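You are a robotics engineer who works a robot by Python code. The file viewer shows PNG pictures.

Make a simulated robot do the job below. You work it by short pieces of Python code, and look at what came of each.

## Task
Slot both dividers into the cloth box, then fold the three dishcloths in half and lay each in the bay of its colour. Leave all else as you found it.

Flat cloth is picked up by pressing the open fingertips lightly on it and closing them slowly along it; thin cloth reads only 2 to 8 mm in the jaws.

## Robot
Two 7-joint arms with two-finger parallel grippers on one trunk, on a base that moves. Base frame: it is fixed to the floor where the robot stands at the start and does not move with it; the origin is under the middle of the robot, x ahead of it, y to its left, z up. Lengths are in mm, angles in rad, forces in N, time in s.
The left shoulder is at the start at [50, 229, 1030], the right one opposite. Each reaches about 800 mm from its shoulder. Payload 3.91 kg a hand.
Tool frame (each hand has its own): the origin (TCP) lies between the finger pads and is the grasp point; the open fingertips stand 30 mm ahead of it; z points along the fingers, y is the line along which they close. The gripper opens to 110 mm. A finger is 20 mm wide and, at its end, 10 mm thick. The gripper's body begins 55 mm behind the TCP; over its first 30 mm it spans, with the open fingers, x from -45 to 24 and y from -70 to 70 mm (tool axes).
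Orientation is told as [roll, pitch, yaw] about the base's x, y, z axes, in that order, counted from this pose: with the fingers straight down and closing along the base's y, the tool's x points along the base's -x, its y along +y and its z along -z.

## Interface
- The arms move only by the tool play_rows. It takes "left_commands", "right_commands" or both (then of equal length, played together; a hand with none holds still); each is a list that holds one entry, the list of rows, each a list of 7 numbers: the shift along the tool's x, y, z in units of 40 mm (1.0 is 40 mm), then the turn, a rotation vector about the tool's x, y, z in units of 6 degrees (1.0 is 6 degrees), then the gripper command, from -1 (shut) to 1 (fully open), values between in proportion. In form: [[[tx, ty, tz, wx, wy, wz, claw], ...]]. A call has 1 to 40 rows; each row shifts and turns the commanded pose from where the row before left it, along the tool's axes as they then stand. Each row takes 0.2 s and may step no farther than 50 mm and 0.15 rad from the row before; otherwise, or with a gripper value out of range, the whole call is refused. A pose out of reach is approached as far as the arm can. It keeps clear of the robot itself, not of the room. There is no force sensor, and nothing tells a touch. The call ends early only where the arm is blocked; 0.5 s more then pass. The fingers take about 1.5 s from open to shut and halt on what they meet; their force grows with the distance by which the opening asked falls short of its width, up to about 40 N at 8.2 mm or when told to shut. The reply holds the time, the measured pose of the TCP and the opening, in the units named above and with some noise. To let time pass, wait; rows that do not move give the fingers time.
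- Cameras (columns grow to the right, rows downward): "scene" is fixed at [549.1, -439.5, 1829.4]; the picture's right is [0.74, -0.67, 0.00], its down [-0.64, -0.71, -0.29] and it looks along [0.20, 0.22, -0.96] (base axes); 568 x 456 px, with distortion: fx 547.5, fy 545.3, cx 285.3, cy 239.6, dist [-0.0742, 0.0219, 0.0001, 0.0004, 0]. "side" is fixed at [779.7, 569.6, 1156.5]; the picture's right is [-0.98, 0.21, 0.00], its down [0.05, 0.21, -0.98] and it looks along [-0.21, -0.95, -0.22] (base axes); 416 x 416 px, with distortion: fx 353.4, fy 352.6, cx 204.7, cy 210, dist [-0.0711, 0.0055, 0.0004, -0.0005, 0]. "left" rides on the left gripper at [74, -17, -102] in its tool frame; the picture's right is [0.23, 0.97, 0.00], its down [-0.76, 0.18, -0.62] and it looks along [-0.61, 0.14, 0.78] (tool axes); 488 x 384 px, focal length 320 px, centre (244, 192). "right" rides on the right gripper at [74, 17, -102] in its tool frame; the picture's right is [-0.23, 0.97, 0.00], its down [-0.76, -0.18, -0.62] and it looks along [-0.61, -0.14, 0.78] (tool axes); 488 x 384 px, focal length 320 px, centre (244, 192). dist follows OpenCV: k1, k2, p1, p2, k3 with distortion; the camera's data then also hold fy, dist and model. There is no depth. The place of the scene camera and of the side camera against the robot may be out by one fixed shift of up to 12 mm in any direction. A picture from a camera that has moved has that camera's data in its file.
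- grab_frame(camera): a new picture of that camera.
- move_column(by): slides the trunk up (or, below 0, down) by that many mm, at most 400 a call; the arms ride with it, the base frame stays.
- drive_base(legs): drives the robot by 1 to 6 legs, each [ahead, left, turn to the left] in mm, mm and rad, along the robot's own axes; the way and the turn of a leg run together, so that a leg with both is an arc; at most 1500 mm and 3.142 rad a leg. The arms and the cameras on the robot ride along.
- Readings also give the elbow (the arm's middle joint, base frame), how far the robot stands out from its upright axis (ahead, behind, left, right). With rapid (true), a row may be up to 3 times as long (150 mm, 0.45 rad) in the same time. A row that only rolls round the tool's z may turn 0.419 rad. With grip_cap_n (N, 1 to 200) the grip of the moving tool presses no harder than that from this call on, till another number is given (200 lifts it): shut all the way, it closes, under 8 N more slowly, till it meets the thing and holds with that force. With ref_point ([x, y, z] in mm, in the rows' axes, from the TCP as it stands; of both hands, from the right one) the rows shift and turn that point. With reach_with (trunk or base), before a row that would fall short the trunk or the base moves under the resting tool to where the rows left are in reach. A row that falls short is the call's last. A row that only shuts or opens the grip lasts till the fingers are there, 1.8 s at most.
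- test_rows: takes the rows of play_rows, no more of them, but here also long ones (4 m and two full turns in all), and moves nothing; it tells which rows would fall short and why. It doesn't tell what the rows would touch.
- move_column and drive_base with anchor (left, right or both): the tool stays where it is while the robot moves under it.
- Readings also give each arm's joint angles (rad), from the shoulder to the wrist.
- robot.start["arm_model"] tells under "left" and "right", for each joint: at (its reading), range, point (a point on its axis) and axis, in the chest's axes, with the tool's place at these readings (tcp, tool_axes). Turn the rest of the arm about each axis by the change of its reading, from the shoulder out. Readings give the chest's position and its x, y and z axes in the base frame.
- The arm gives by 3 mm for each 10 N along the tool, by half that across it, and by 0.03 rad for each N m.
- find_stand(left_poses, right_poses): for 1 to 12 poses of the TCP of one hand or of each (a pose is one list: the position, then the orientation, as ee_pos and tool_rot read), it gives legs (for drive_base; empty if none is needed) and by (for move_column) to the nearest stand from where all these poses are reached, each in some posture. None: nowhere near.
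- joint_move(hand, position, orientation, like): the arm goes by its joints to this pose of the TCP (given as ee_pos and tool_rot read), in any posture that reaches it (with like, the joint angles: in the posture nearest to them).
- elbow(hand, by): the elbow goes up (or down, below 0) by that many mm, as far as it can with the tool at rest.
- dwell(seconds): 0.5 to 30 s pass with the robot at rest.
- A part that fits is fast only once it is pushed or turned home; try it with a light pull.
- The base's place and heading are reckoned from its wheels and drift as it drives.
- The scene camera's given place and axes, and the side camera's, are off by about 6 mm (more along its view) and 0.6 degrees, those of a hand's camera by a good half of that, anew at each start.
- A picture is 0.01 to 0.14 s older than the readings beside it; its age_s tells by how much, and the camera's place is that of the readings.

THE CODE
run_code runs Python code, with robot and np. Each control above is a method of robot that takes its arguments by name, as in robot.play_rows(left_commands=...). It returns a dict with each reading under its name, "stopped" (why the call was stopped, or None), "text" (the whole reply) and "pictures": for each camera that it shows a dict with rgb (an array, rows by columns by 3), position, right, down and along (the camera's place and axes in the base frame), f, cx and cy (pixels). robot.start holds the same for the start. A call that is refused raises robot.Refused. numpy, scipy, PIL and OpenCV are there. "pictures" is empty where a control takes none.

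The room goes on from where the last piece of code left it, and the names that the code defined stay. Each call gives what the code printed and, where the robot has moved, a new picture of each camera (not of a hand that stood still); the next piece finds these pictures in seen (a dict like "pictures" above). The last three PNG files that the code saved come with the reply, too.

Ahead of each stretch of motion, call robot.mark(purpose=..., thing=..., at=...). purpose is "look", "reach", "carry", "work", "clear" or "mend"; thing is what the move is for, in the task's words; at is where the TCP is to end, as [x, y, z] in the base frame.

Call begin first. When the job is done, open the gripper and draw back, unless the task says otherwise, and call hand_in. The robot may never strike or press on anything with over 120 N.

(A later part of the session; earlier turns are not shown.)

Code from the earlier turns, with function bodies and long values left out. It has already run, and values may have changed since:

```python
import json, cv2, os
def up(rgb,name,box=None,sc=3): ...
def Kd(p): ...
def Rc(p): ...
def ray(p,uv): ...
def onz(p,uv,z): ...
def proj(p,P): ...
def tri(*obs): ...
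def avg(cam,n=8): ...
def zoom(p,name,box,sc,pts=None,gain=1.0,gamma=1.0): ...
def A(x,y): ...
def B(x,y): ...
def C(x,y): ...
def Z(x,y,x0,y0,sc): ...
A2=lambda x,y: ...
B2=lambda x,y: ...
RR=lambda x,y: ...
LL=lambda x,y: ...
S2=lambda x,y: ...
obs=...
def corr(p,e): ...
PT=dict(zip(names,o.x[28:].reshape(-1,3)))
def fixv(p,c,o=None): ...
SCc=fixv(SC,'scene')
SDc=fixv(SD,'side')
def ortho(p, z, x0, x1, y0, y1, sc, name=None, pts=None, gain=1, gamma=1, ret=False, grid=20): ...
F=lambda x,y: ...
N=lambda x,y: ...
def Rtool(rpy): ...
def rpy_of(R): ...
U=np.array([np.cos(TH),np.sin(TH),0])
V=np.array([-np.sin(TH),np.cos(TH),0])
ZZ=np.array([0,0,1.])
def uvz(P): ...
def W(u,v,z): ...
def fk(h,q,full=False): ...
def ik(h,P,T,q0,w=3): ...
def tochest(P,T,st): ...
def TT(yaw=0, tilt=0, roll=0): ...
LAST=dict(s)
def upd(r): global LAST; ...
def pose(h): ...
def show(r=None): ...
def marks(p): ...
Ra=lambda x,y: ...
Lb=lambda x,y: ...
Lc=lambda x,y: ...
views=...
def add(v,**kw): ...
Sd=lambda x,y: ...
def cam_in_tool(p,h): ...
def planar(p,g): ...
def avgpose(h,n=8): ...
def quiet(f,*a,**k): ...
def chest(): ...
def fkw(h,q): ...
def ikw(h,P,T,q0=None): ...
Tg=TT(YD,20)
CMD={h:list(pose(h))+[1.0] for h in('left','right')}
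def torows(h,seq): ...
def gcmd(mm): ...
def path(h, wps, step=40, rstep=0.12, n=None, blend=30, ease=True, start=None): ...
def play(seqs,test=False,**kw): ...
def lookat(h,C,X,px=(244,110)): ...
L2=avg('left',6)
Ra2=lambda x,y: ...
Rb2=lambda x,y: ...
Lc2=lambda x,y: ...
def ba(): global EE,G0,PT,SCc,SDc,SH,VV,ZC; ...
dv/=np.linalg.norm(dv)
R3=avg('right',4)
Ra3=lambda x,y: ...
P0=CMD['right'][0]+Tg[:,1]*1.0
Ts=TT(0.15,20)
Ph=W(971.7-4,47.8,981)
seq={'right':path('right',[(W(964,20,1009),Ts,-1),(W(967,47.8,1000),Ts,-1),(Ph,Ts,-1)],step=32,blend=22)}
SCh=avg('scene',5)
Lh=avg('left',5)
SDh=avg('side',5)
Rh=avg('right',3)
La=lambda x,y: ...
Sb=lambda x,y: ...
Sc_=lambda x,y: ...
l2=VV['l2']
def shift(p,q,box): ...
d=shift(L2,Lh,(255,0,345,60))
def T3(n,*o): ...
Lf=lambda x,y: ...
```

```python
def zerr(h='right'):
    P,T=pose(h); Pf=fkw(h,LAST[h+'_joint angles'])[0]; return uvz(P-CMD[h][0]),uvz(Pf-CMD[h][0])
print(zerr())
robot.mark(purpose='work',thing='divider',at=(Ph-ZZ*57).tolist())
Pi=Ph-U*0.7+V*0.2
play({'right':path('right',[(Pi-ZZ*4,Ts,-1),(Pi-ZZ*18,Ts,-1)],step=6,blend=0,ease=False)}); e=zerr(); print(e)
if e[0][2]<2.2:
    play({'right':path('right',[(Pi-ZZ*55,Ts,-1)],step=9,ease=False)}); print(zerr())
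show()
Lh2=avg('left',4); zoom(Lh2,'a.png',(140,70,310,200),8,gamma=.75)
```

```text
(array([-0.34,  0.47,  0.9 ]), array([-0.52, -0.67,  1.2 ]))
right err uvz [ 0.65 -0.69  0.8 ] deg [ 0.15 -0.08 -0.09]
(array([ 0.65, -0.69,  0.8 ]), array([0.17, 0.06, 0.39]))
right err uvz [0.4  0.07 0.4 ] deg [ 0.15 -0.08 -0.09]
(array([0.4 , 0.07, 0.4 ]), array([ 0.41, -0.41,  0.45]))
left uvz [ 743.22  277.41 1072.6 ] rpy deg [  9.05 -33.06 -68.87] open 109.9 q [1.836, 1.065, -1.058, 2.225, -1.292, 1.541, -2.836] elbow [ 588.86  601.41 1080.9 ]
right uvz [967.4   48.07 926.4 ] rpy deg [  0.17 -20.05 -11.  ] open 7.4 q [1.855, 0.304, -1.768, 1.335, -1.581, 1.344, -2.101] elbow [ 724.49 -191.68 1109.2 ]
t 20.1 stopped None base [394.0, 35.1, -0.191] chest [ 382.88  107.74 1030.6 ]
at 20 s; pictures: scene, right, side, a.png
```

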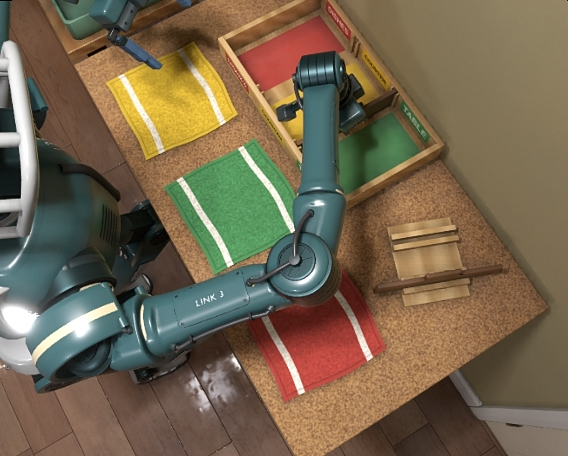

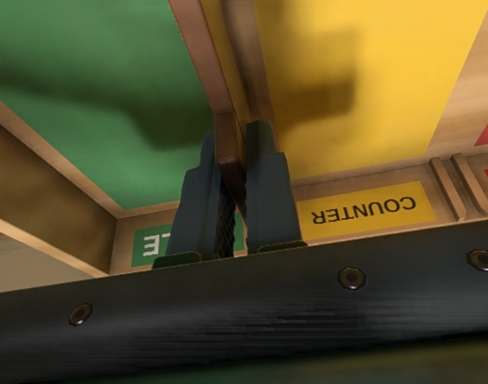

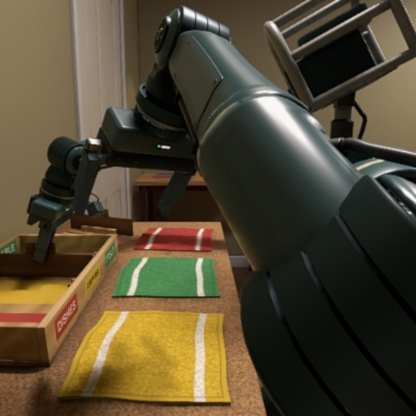

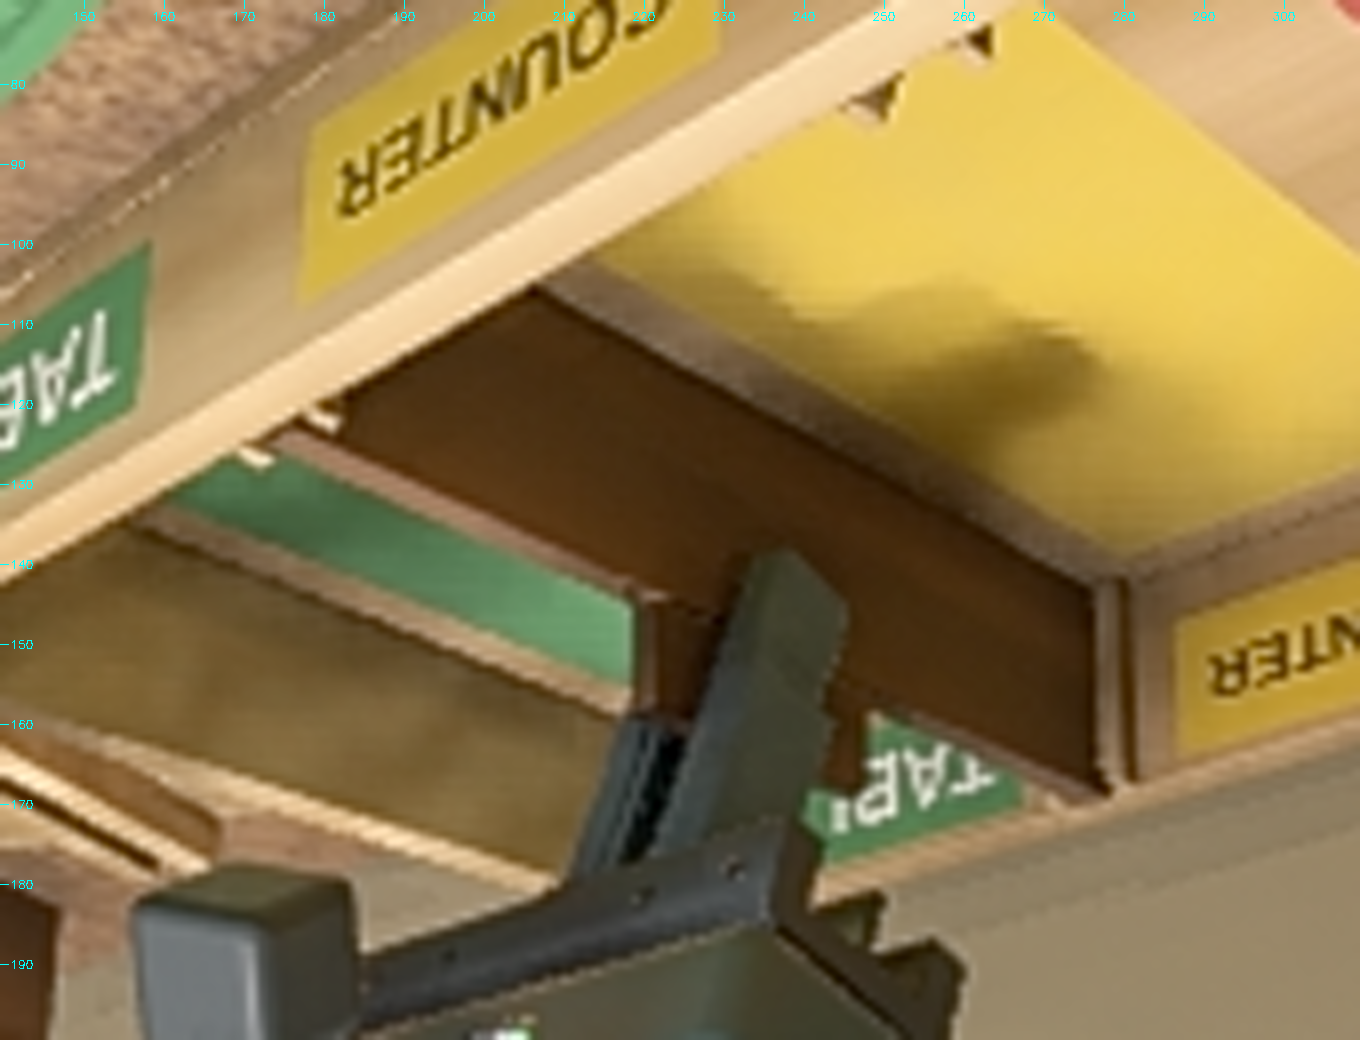

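```python
play({'right':[(Pi-ZZ*58,Ts,-1),(Pi-ZZ*61,Ts,-1),(Pi-ZZ*63,Ts,-1)]}); print(zerr()); show()
Lh3=avg('left',4); Rh3=avg('right',3); zoom(Lh3,'a.png',(140,70,310,200),8,gamma=.75)
print('tab shift in hand',shift(Rh,Rh3,(212,108,240,170)),'finger in left view',shift(Lh2,Lh3,(158,176,186,198)),'divider in left view',shift(Lh2,Lh3,(185,124,215,146)))
```

```text
right err uvz [0.56 0.31 7.9 ] deg [ 0.41 -0.13 -0.11]
(array([0.56, 0.31, 7.9 ]), array([ 0.25, -0.35,  7.56]))
left uvz [ 740.97  278.5  1074.3 ] rpy deg [  9.05 -33.23 -68.98] open 109.9 q [1.836, 1.066, -1.059, 2.227, -1.292, 1.539, -2.834] elbow [ 588.86  601.41 1080.9 ]
right uvz [967.56  48.31 925.9 ] rpy deg [  0.46 -20.05 -11.12] open 7.4 q [1.85, 0.304, -1.766, 1.332, -1.581, 1.342, -2.103] elbow [ 721.86 -194.94 1110.9 ]
t 20.9 stopped None base [394.0, 35.1, -0.191] chest [ 382.19  107.6  1030.8 ]
tab shift in hand [-0.06 -0.24] finger in left view [ 0.64 -0.44] divider in left view [ 0.3  -0.58]
at 21 s; pictures: scene, side, a.png
```

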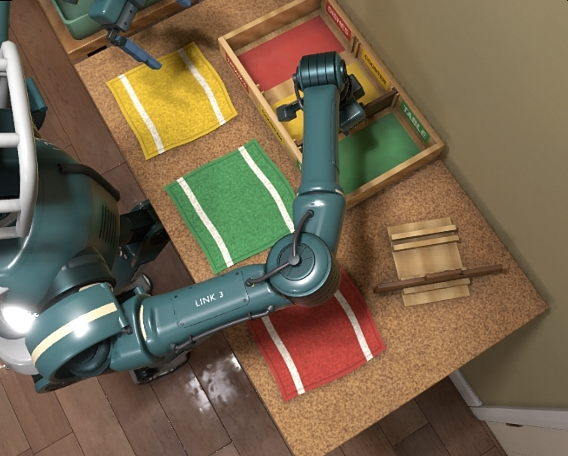

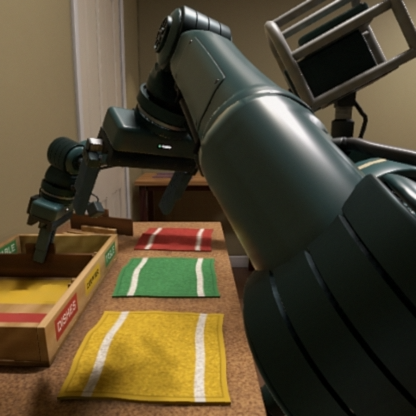

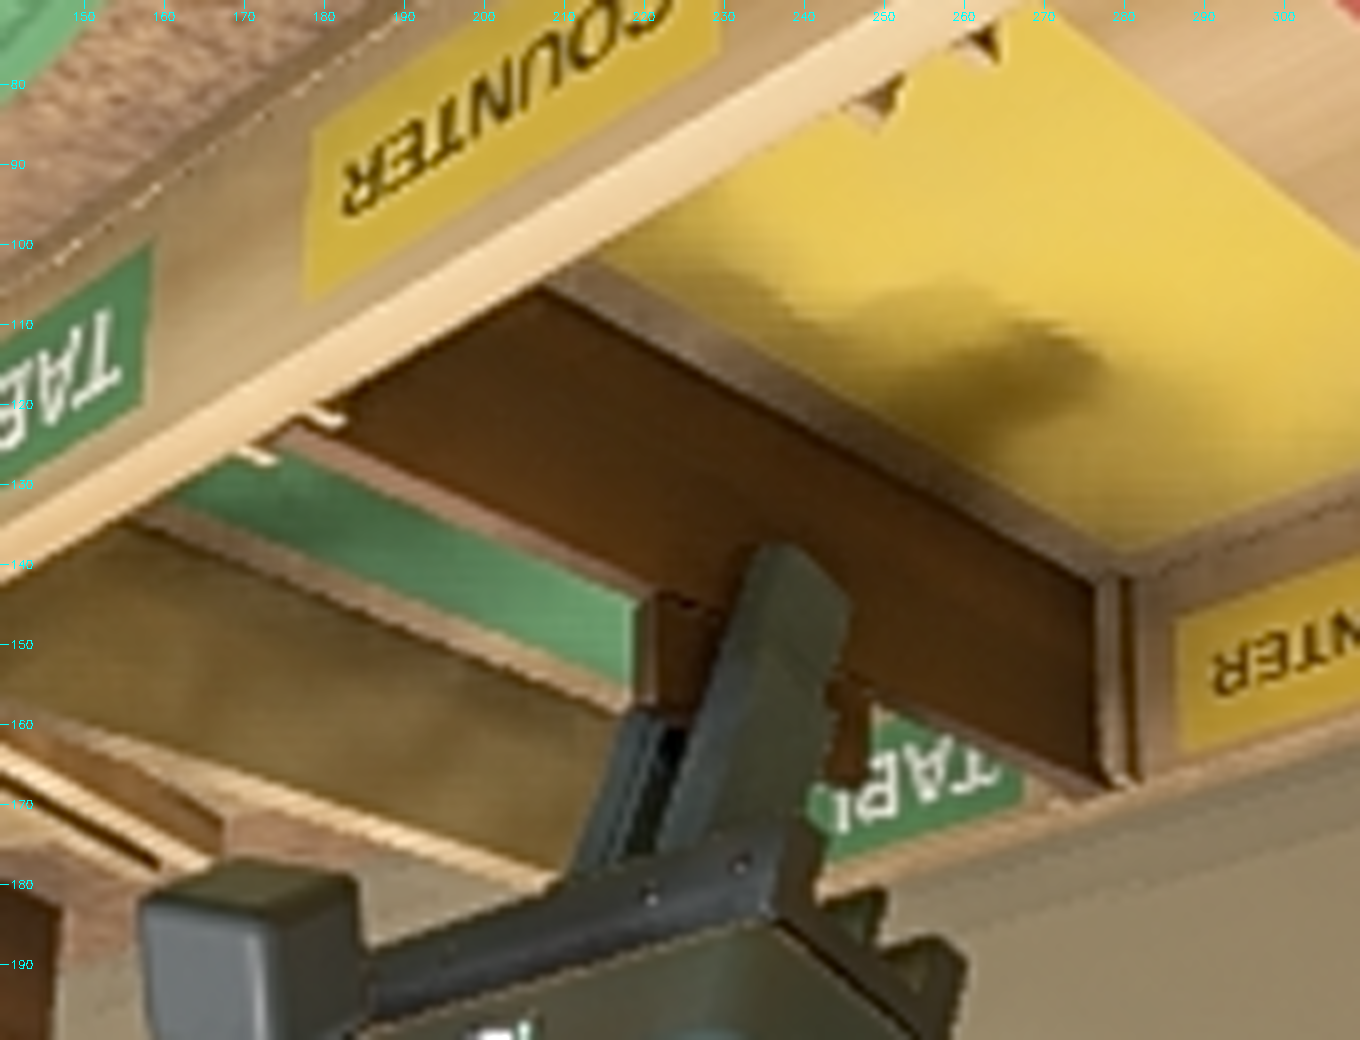

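```python
play({'right':[(Pi-ZZ*57,Ts,-1),(Pi-ZZ*52.5,Ts,-1),(Pi-ZZ*52.5,Ts,-1)]}); print(zerr())
Lh4=avg('left',4)
print('box',shift(Lh2,Lh4,(255,0,345,60)),'divider in left view',shift(Lh2,Lh4,(185,124,215,146)),'box during press',shift(Lh2,Lh3,(255,0,345,60)))
```

```text
right err uvz [-0.83  0.14  0.3 ] deg [ 0.14 -0.14 -0.03]
(array([-0.83,  0.14,  0.3 ]), array([1.41, 0.79, 0.29]))
box [0.02 0.03] divider in left view [-0.87  1.17] box during press [0.37 0.  ]
at 22 s; pictures: scene, side
```

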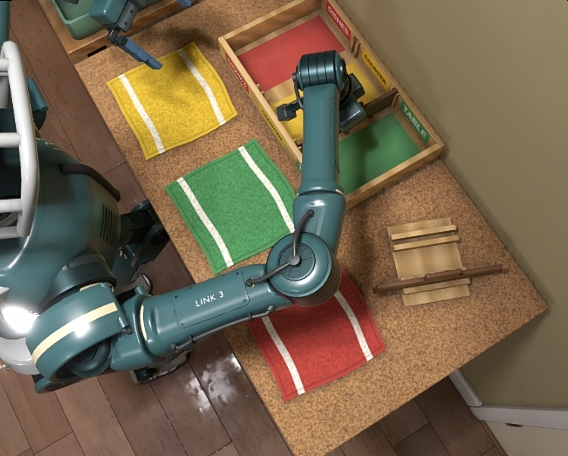

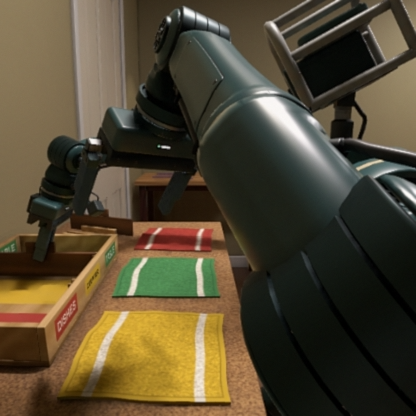

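```python
def onplane(p,uv,n,c):
    o,v=ray(p,uv); return o+v*(c-o@n)/(v@n)
d3=shift(L2,Lh3,(255,0,345,60)); Lq=lambda x,y:np.array(Z(x,y,140,70,8))-d3
for nm,uv in[('bottom near',Lq(537,286)),('bottom mid',Lq(830,443)),('bottom far',Lq(1093,586)),('top near',Lq(300,428)),('top far',Lq(1000,730))]: print(nm,uvz(onplane(l2,uv,V,52.2)))
print('floor at far wall',uvz(onplane(l2,Lq(1200,553),U,1081)),uvz(onplane(l2,Lq(1340,502),U,1081)),'rib foot',uvz(onplane(l2,Lq(1108,578),U,1075)),'mat',uvz(onplane(l2,Lq(1122,555),U,1069.6)))
zoom(Lh3,'a.png',(250,125,300,180),20,gamma=.6)
zoom(Rh,'b.png',(380,85,470,175),12,gamma=.7)
```

```text
bottom near [911.11  52.2  862.33]
bottom mid [988.03  52.2  861.84]
bottom far [1074.72   52.2   861.8 ]
top near [863.66  52.2  910.26]
top far [1040.49   52.2   906.97]
floor at far wall [1081.     76.6   859.57] [1081.    111.87  859.64] rib foot [1075.     56.15  861.04] mat [1069.6    63.96  860.04]
at 22 s; pictures: a.png, b.png
```

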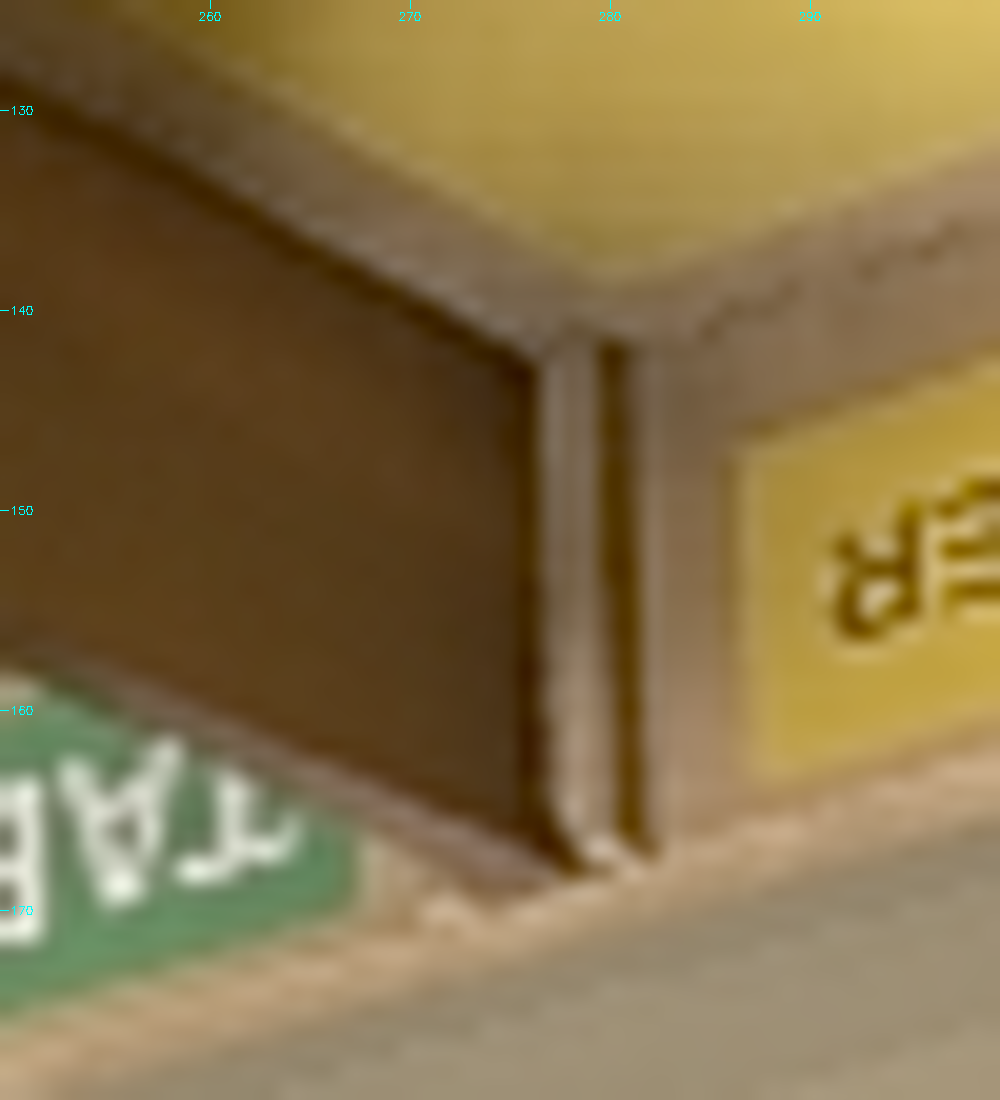

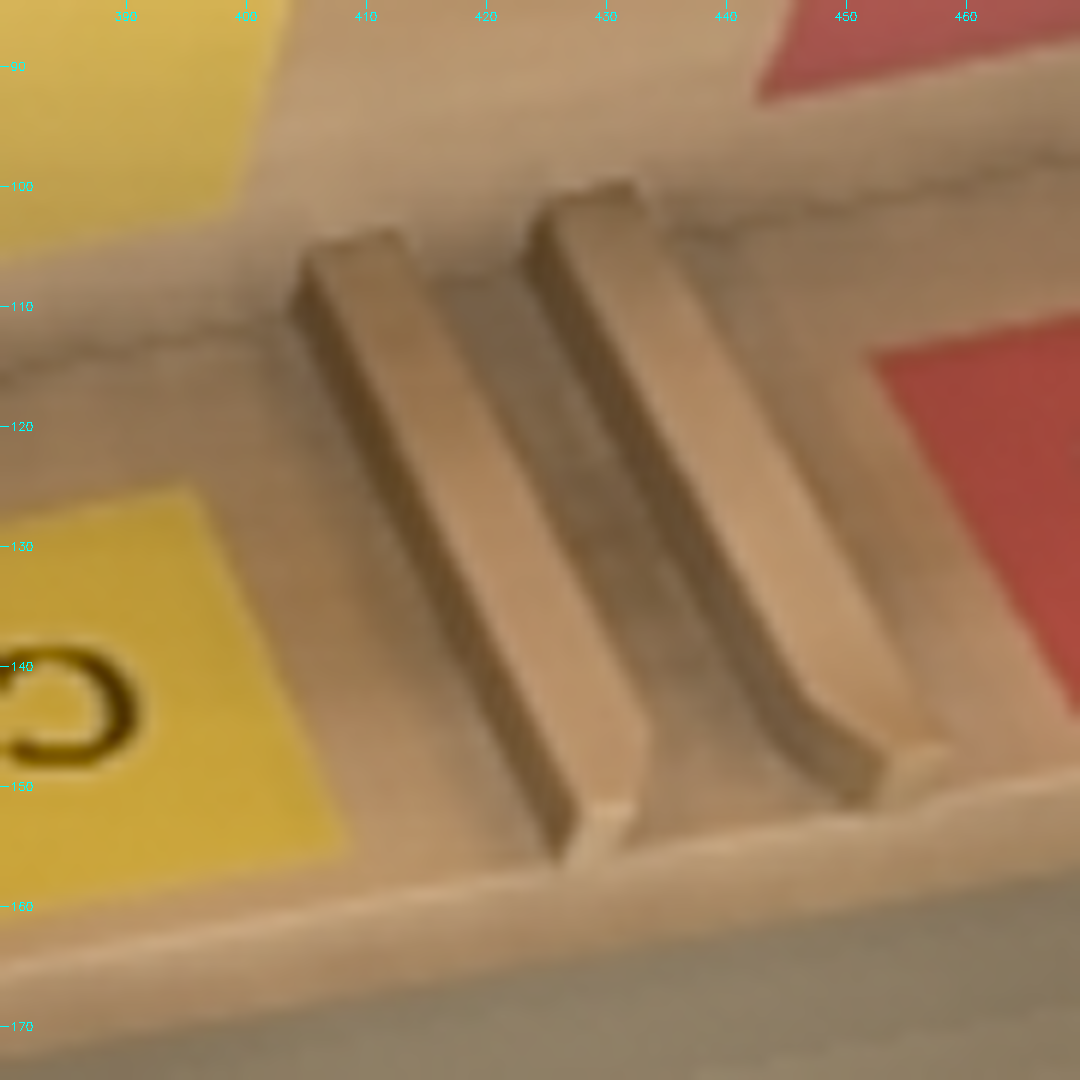

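```python
play({'right':[(Pi-ZZ*56,Ts,-1),(Pi-ZZ*58.5,Ts,-1)]}); print(zerr())
c2_=(PT['d2 nt']+PT['d2 ft'])/2
Pg2=np.array([c2_[0],c2_[1],924.])-4*dv+Tg[:,1]*1.0
robot.mark(purpose='clear',thing='divider',at=(Pi+ZZ*0).tolist())
Pr=Pi-ZZ*56
play({'right':[(Pr,Ts,gcmd(22)),(Pr,Ts,gcmd(36)),(Pr+ZZ*10,Ts,gcmd(40))]})
robot.mark(purpose='reach',thing='second divider',at=Pg2.tolist())
seq={'right':path('right',[(W(962,45,992),Ts,gcmd(40)),(Pg2-Tg[:,2]*78,Tg,gcmd(40)),(Pg2,Tg,gcmd(40))],step=36,blend=24)}
play(seq); show()
R5=avg('right',4)
print('tab vs first grasp',shift(R3,R5,(205,105,245,175)), 'far',shift(R3,R5,(240,205,270,240)))
zoom(R5,'a.png',(130,0,400,270),4,gamma=.7)
```

```text
right err uvz [1.39 1.28 3.6 ] deg [ 0.25 -0.1  -0.17]
(array([1.39, 1.28, 3.6 ]), array([1.18, 0.56, 3.49]))
right err uvz [0.41 1.09 0.9 ] deg [ 0.15 -0.08 -0.09]
right err uvz [-0.1  -1.35  0.  ] deg [-0.09  0.06  0.03]
left uvz [ 743.04  276.76 1073.4 ] rpy deg [  9.11 -33.17 -68.98] open 109.9 q [1.84, 1.063, -1.056, 2.224, -1.288, 1.545, -2.834] elbow [ 588.86  601.41 1080.9 ]
right uvz [ 941.4  -281.95  924.  ] rpy deg [ -0.11 -20.   -32.43] open 40.3 q [1.941, 1.012, -1.869, 1.499, -1.642, 1.374, -2.283] elbow [ 604.5  -373.11 1087.2 ]
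t 27.3 stopped None base [394.0, 35.1, -0.191] chest [ 382.17  108.21 1028.4 ]
tab vs first grasp [-6.78  1.23] far [-4.85  1.09]
at 27 s; pictures: scene, right, side, a.png
```

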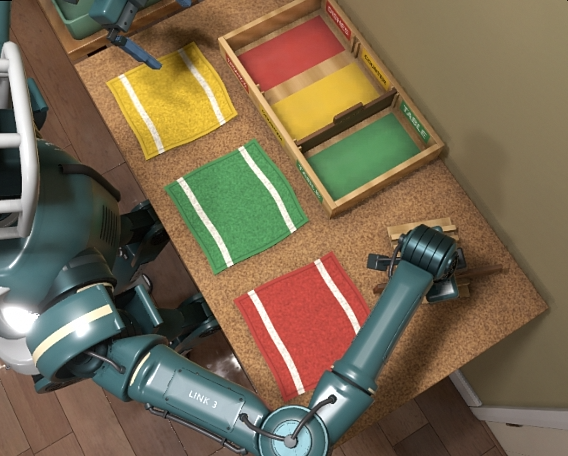

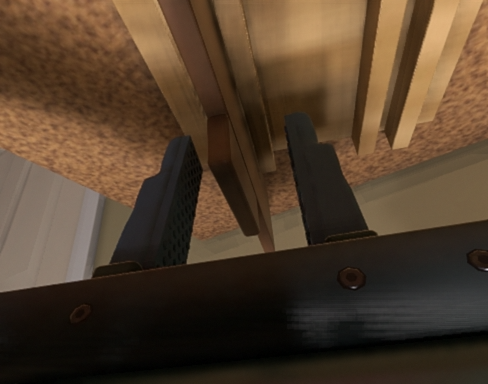

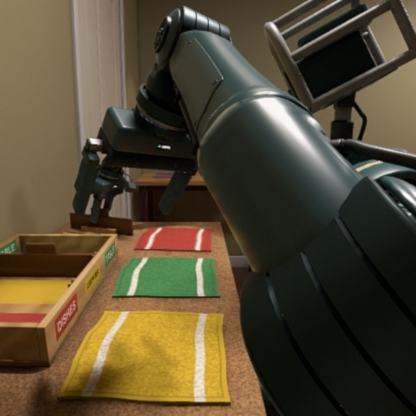

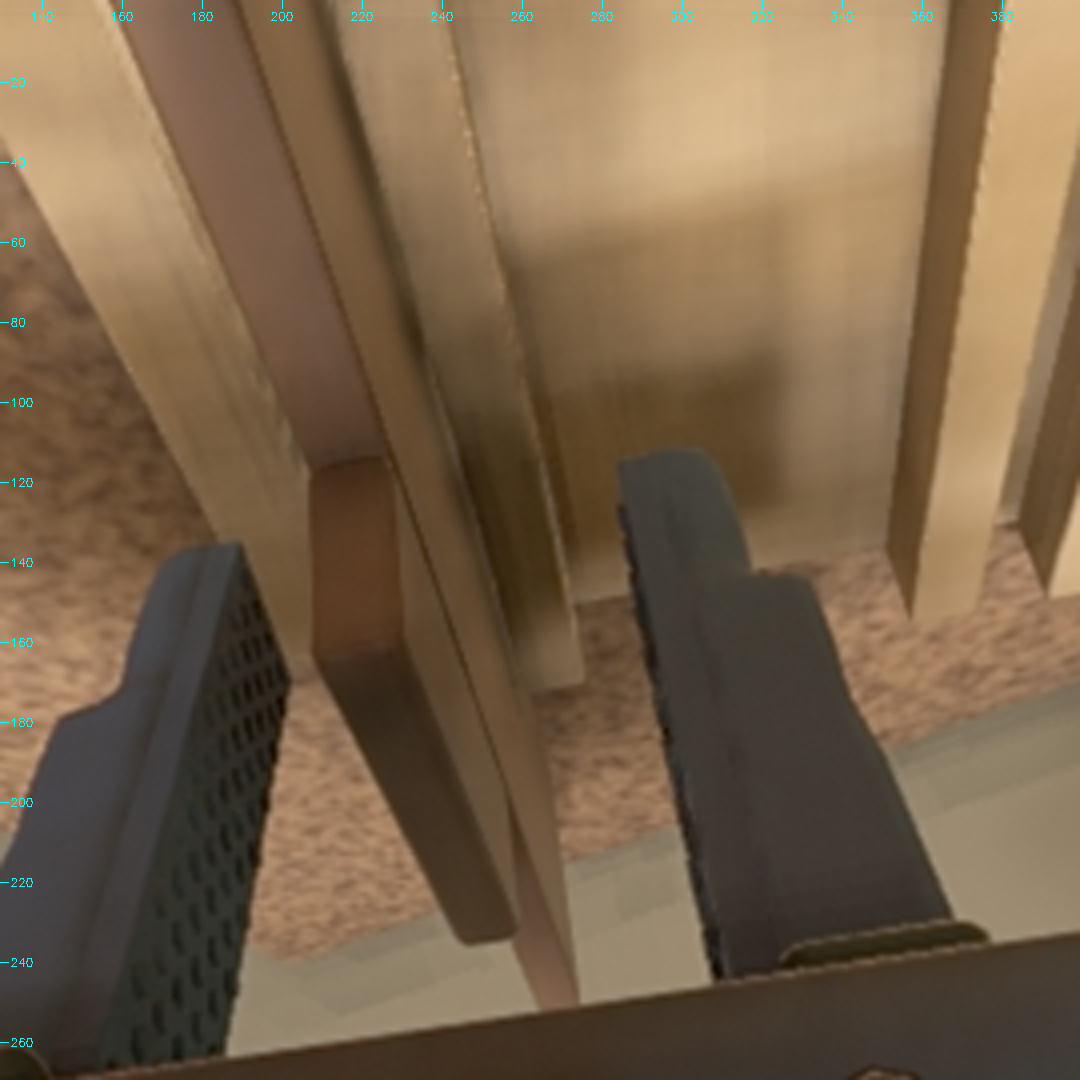

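```python
P0=CMD['right'][0]-Tg[:,1]*2.2
play({'right':[(P0,Tg,gcmd(26)),(P0,Tg,gcmd(14)),(P0,Tg,-1),(P0,Tg,-1)]}); print(LAST['right_opening'])
Ph2=W(967.0,180.0,981)
seq={'right':path('right',[(P0+ZZ*45,Tg,-1),(P0+ZZ*88+V*15,Tg,-1),(W(960,60,1012),Ts,-1),(W(965,176,1003),Ts,-1),(Ph2,Ts,-1)],step=32,blend=20)}
print(len(seq['right'])); r=play(seq,test=True)
if 4<LAST['right_opening']<12 and 'every row' in r['text']:
    robot.mark(purpose='carry',thing='second divider',at=(Ph2-ZZ*55).tolist())
    play(seq); show(); print(zerr())
    SCh=avg('scene',5);Lg=avg('left',5);SDh=avg('side',5);Rg=avg('right',3)
    print('in hand',shift(Rh,Rg,(212,108,240,170)))
    zoom(Lg,'a.png',(215,55,385,205),8,gamma=.75); zoom(SCh,'b.png',(240,5,390,125),9); zoom(SDh,'c.png',(0,215,120,305),10,gamma=.7)
```

```text
right err uvz [-0.55 -0.67  1.1 ] deg [-0.09  0.06  0.03]
7.5
19
every row is in reach
right err uvz [-0.41  0.65 -0.1 ] deg [0.28 0.01 0.29]
left uvz [ 743.04  276.76 1073.4 ] rpy deg [  9.11 -33.23 -68.81] open 109.9 q [1.838, 1.065, -1.058, 2.225, -1.29, 1.543, -2.834] elbow [ 591.22  601.36 1083.4 ]
right uvz [966.59 180.65 980.9 ] rpy deg [  0.29 -19.94 -10.66] open 7.5 q [1.909, -0.136, -1.712, 0.855, -1.482, 1.454, -2.159] elbow [ 720.59  -60.52 1126.4 ]
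t 32.9 stopped None base [394.0, 35.1, -0.191] chest [ 382.92  107.54 1029.1 ]
(array([-0.41,  0.65, -0.1 ]), array([-0.26,  0.15, -0.4 ]))
in hand [-0.4  -1.29]
at 33 s; pictures: scene, right, side, a.png, b.png, c.png
```

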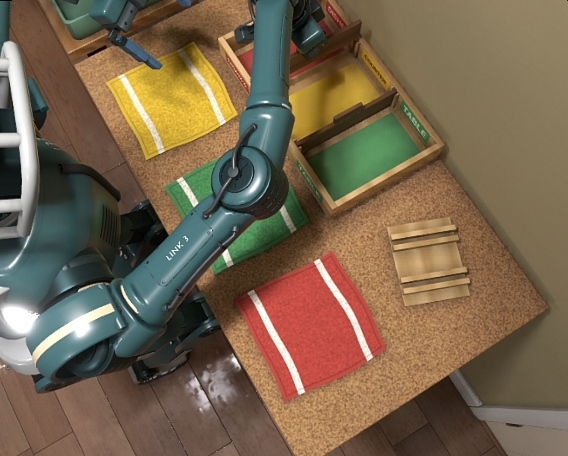

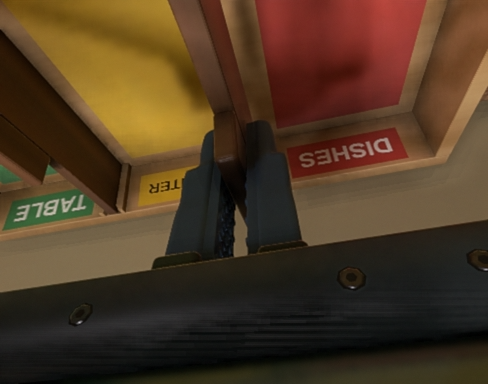

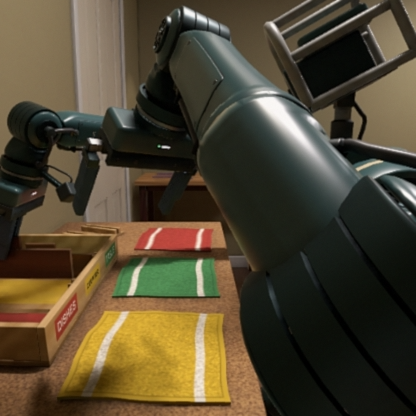

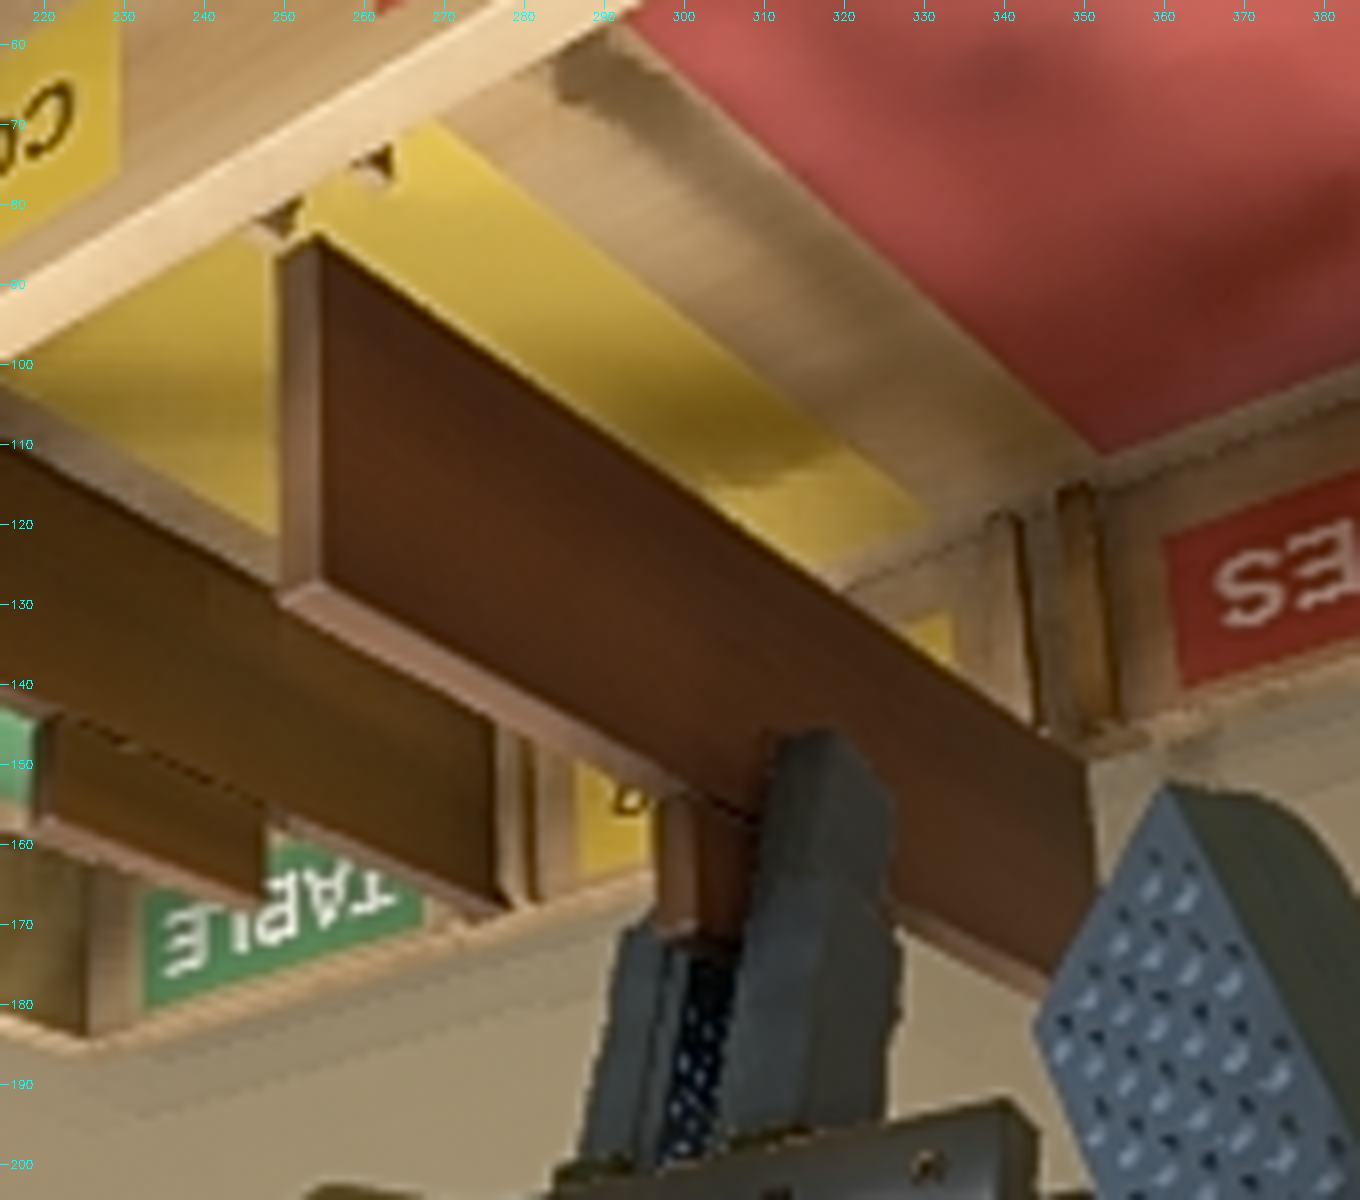

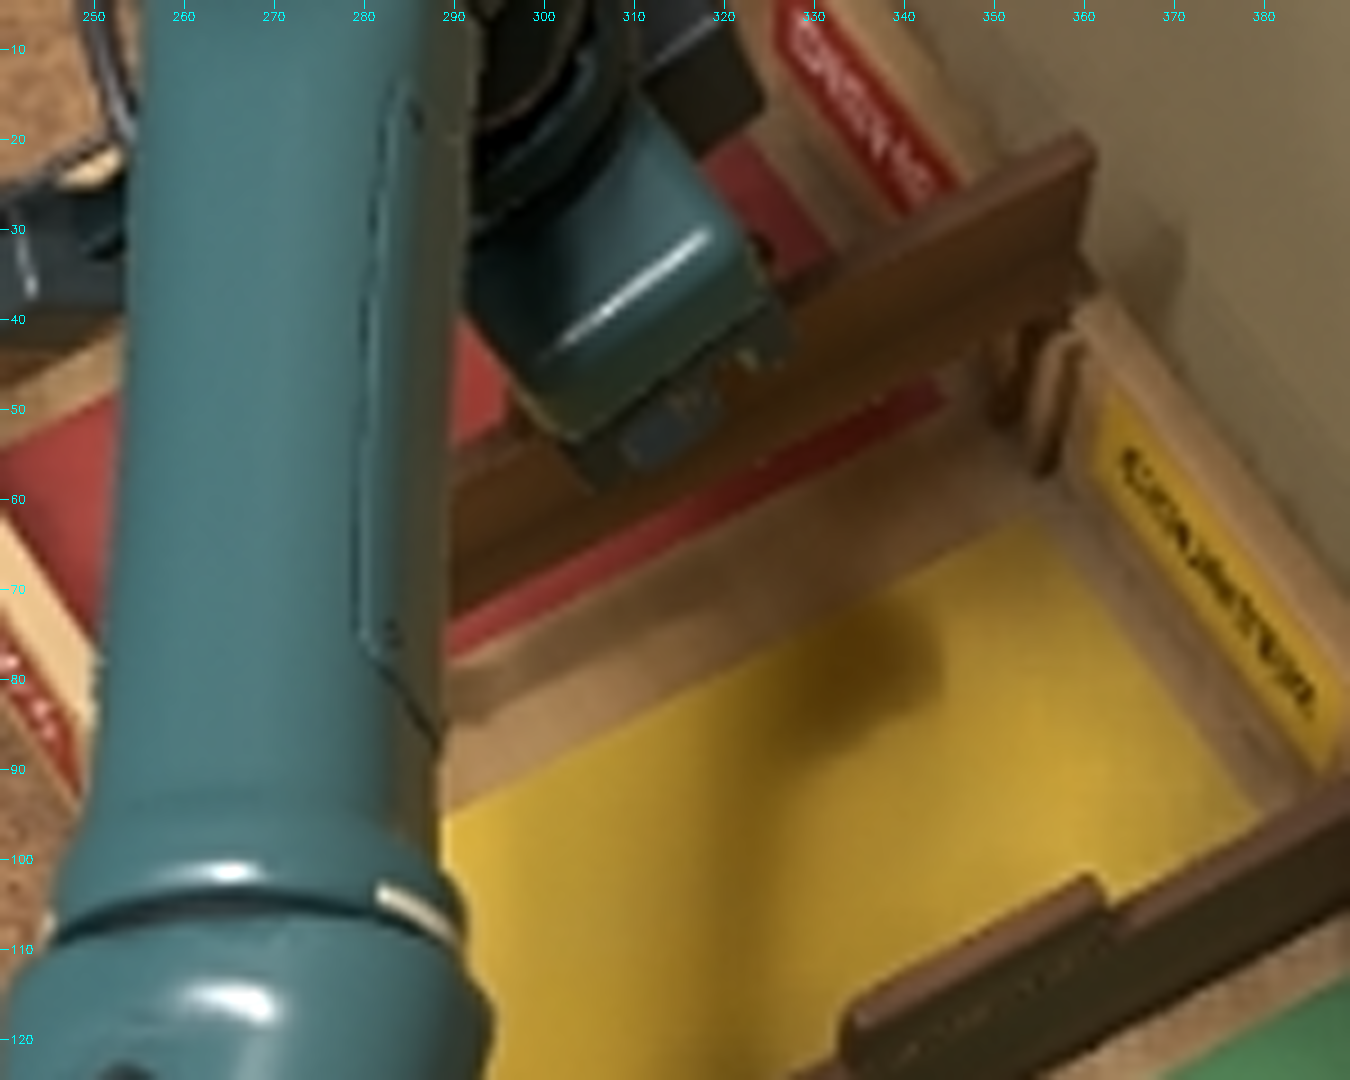

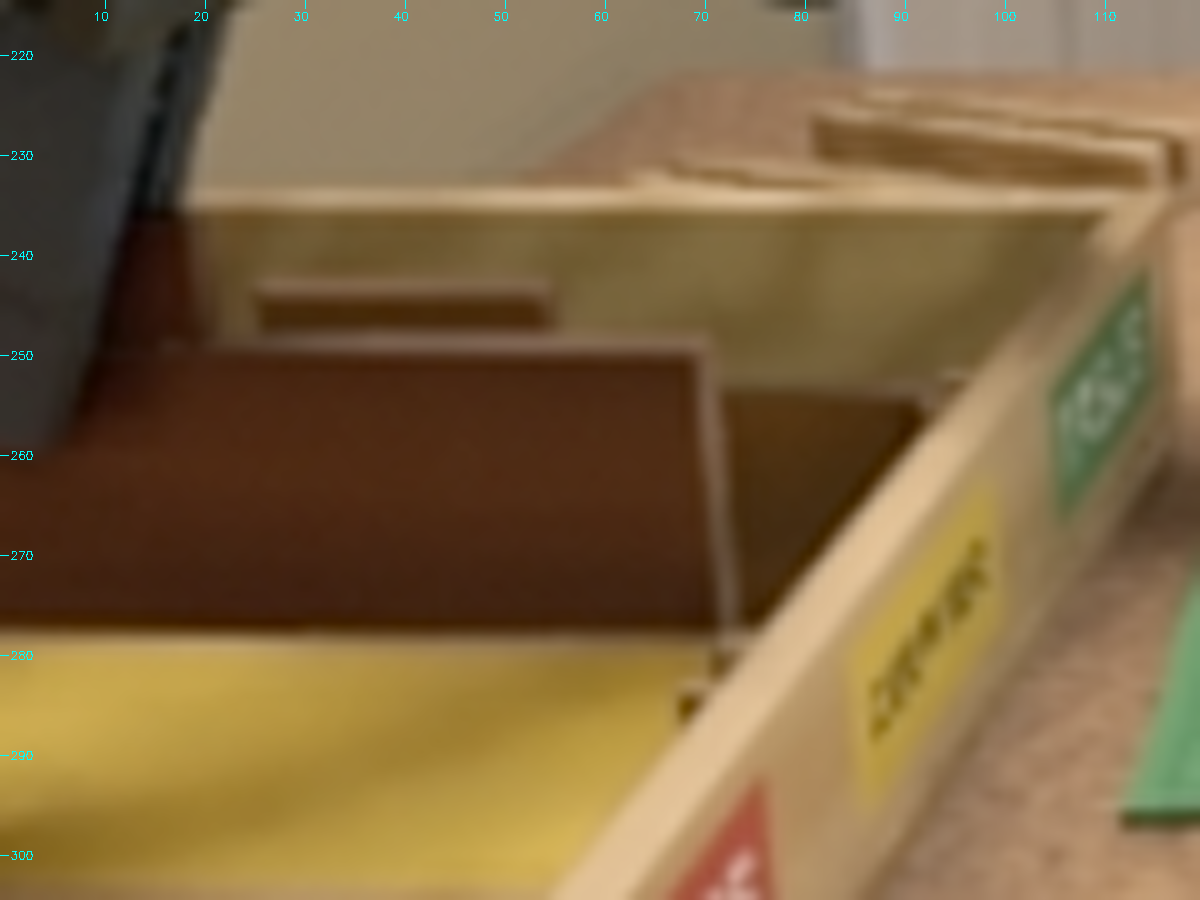

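```python
d=shift(L2,Lg,(255,0,345,55)); print(d)
Lf=lambda x,y:np.array(Z(x,y,215,55,8))-d; Sb=lambda x,y:Z(x,y,240,5,9); Sc_=lambda x,y:Z(x,y,0,215,10)
T3('near top c',(l2,Lf(301,591)),(SDc,Sc_(705,346)))
T3('near bot c',(l2,Lf(299,248)),(SDc,Sc_(735,627)))
print('near top z963',uvz(onz(l2,Lf(301,591),963.5)),'near bot z915.5',uvz(onz(l2,Lf(299,248),915.5)))
print('far top scene',uvz(onz(SCc,Sb(1088,141),963.2)),'far bot left face',uvz(onz(l2,Lf(1087,762),915.5)))
T3('rib nL1',(l2,Lf(369,170)),(SCc,N(272,182)),(SDc,Sc_(695,686)))
T3('rib nL2',(l2,Lf(270,227)),(SCc,N(332,267)),(SDc,Sc_(728,645)))
T3('rib fL1',(l2,Lf(1115,738)),(SCc,F(228,187)))
print(uvz(onz(SCc,F(228,187),910)),uvz(onz(SCc,F(285,266),910)))
print('right cam: mats',[uvz(onz(fixv(Rg,'right'),uv,860.2)) for uv in[(277,128),(398,104)]])
```

```text
[0.18 0.05]
near top c [861.91 179.51 964.69] [0.08 0.08]
near bot c [861.   180.28 917.35] [0.16 0.16]
near top z963 [863.44 178.17 963.5 ] near bot z915.5 [863.2  178.46 915.5 ]
far top scene [1079.32  179.12  963.2 ] far bot left face [1076.42  184.85  915.5 ]
rib nL1 [864.51 188.75 909.65] [1.   0.38 1.17]
rib nL2 [865.25 171.4  909.  ] [0.97 0.58 1.21]
rib fL1 [1078.18  189.02  910.79] [0.99 0.99]
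[1077.75  188.53  910.  ] [1077.32  171.29  910.  ]
right cam: mats [array([1072.93,  199.56,  860.2 ]), array([1073.34,  298.34,  860.2 ])]
at 33 s; pictures: none, as the robot has not moved
```

```python
robot.mark(purpose='work',thing='second divider',at=(Ph2-ZZ*56).tolist())
Pi=Ph2+V*0.3
play({'right':path('right',[(Pi-ZZ*4,Ts,-1),(Pi-ZZ*18,Ts,-1)],step=6,blend=0,ease=False)}); e=zerr(); print(e)
if e[0][2]<2.2:
    play({'right':path('right',[(Pi-ZZ*53,Ts,-1)],step=9,ease=False)+[(Pi-ZZ*57,Ts,-1),(Pi-ZZ*60,Ts,-1),(Pi-ZZ*62,Ts,-1)]}); print(zerr())
show()
Lg2=avg('left',4); zoom(Lg2,'a.png',(215,45,385,185),8,gamma=.75)
```

```text
right err uvz [0.32 0.8  0.5 ] deg [0.12 0.04 0.  ]
(array([0.32, 0.8 , 0.5 ]), array([-0.27,  0.54,  0.58]))
right err uvz [-1.01  1.36  7.3 ] deg [ 0.2  -0.09 -0.02]
(array([-1.01,  1.36,  7.3 ]), array([0.45, 1.34, 6.2 ]))
left uvz [ 742.32  277.85 1073.1 ] rpy deg [  9.22 -33.23 -68.93] open 109.9 q [1.838, 1.065, -1.058, 2.225, -1.29, 1.541, -2.834] elbow [ 591.22  601.36 1083.4 ]
right uvz [965.99 181.66 926.3 ] rpy deg [  0.23 -20.05 -10.94] open 7.5 q [1.827, -0.113, -1.761, 0.937, -1.536, 1.37, -2.086] elbow [ 728.39  -64.5  1104.5 ]
t 35.7 stopped None base [394.0, 35.1, -0.191] chest [ 383.31  108.64 1029.1 ]
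at 36 s; pictures: scene, right, side, a.png
```

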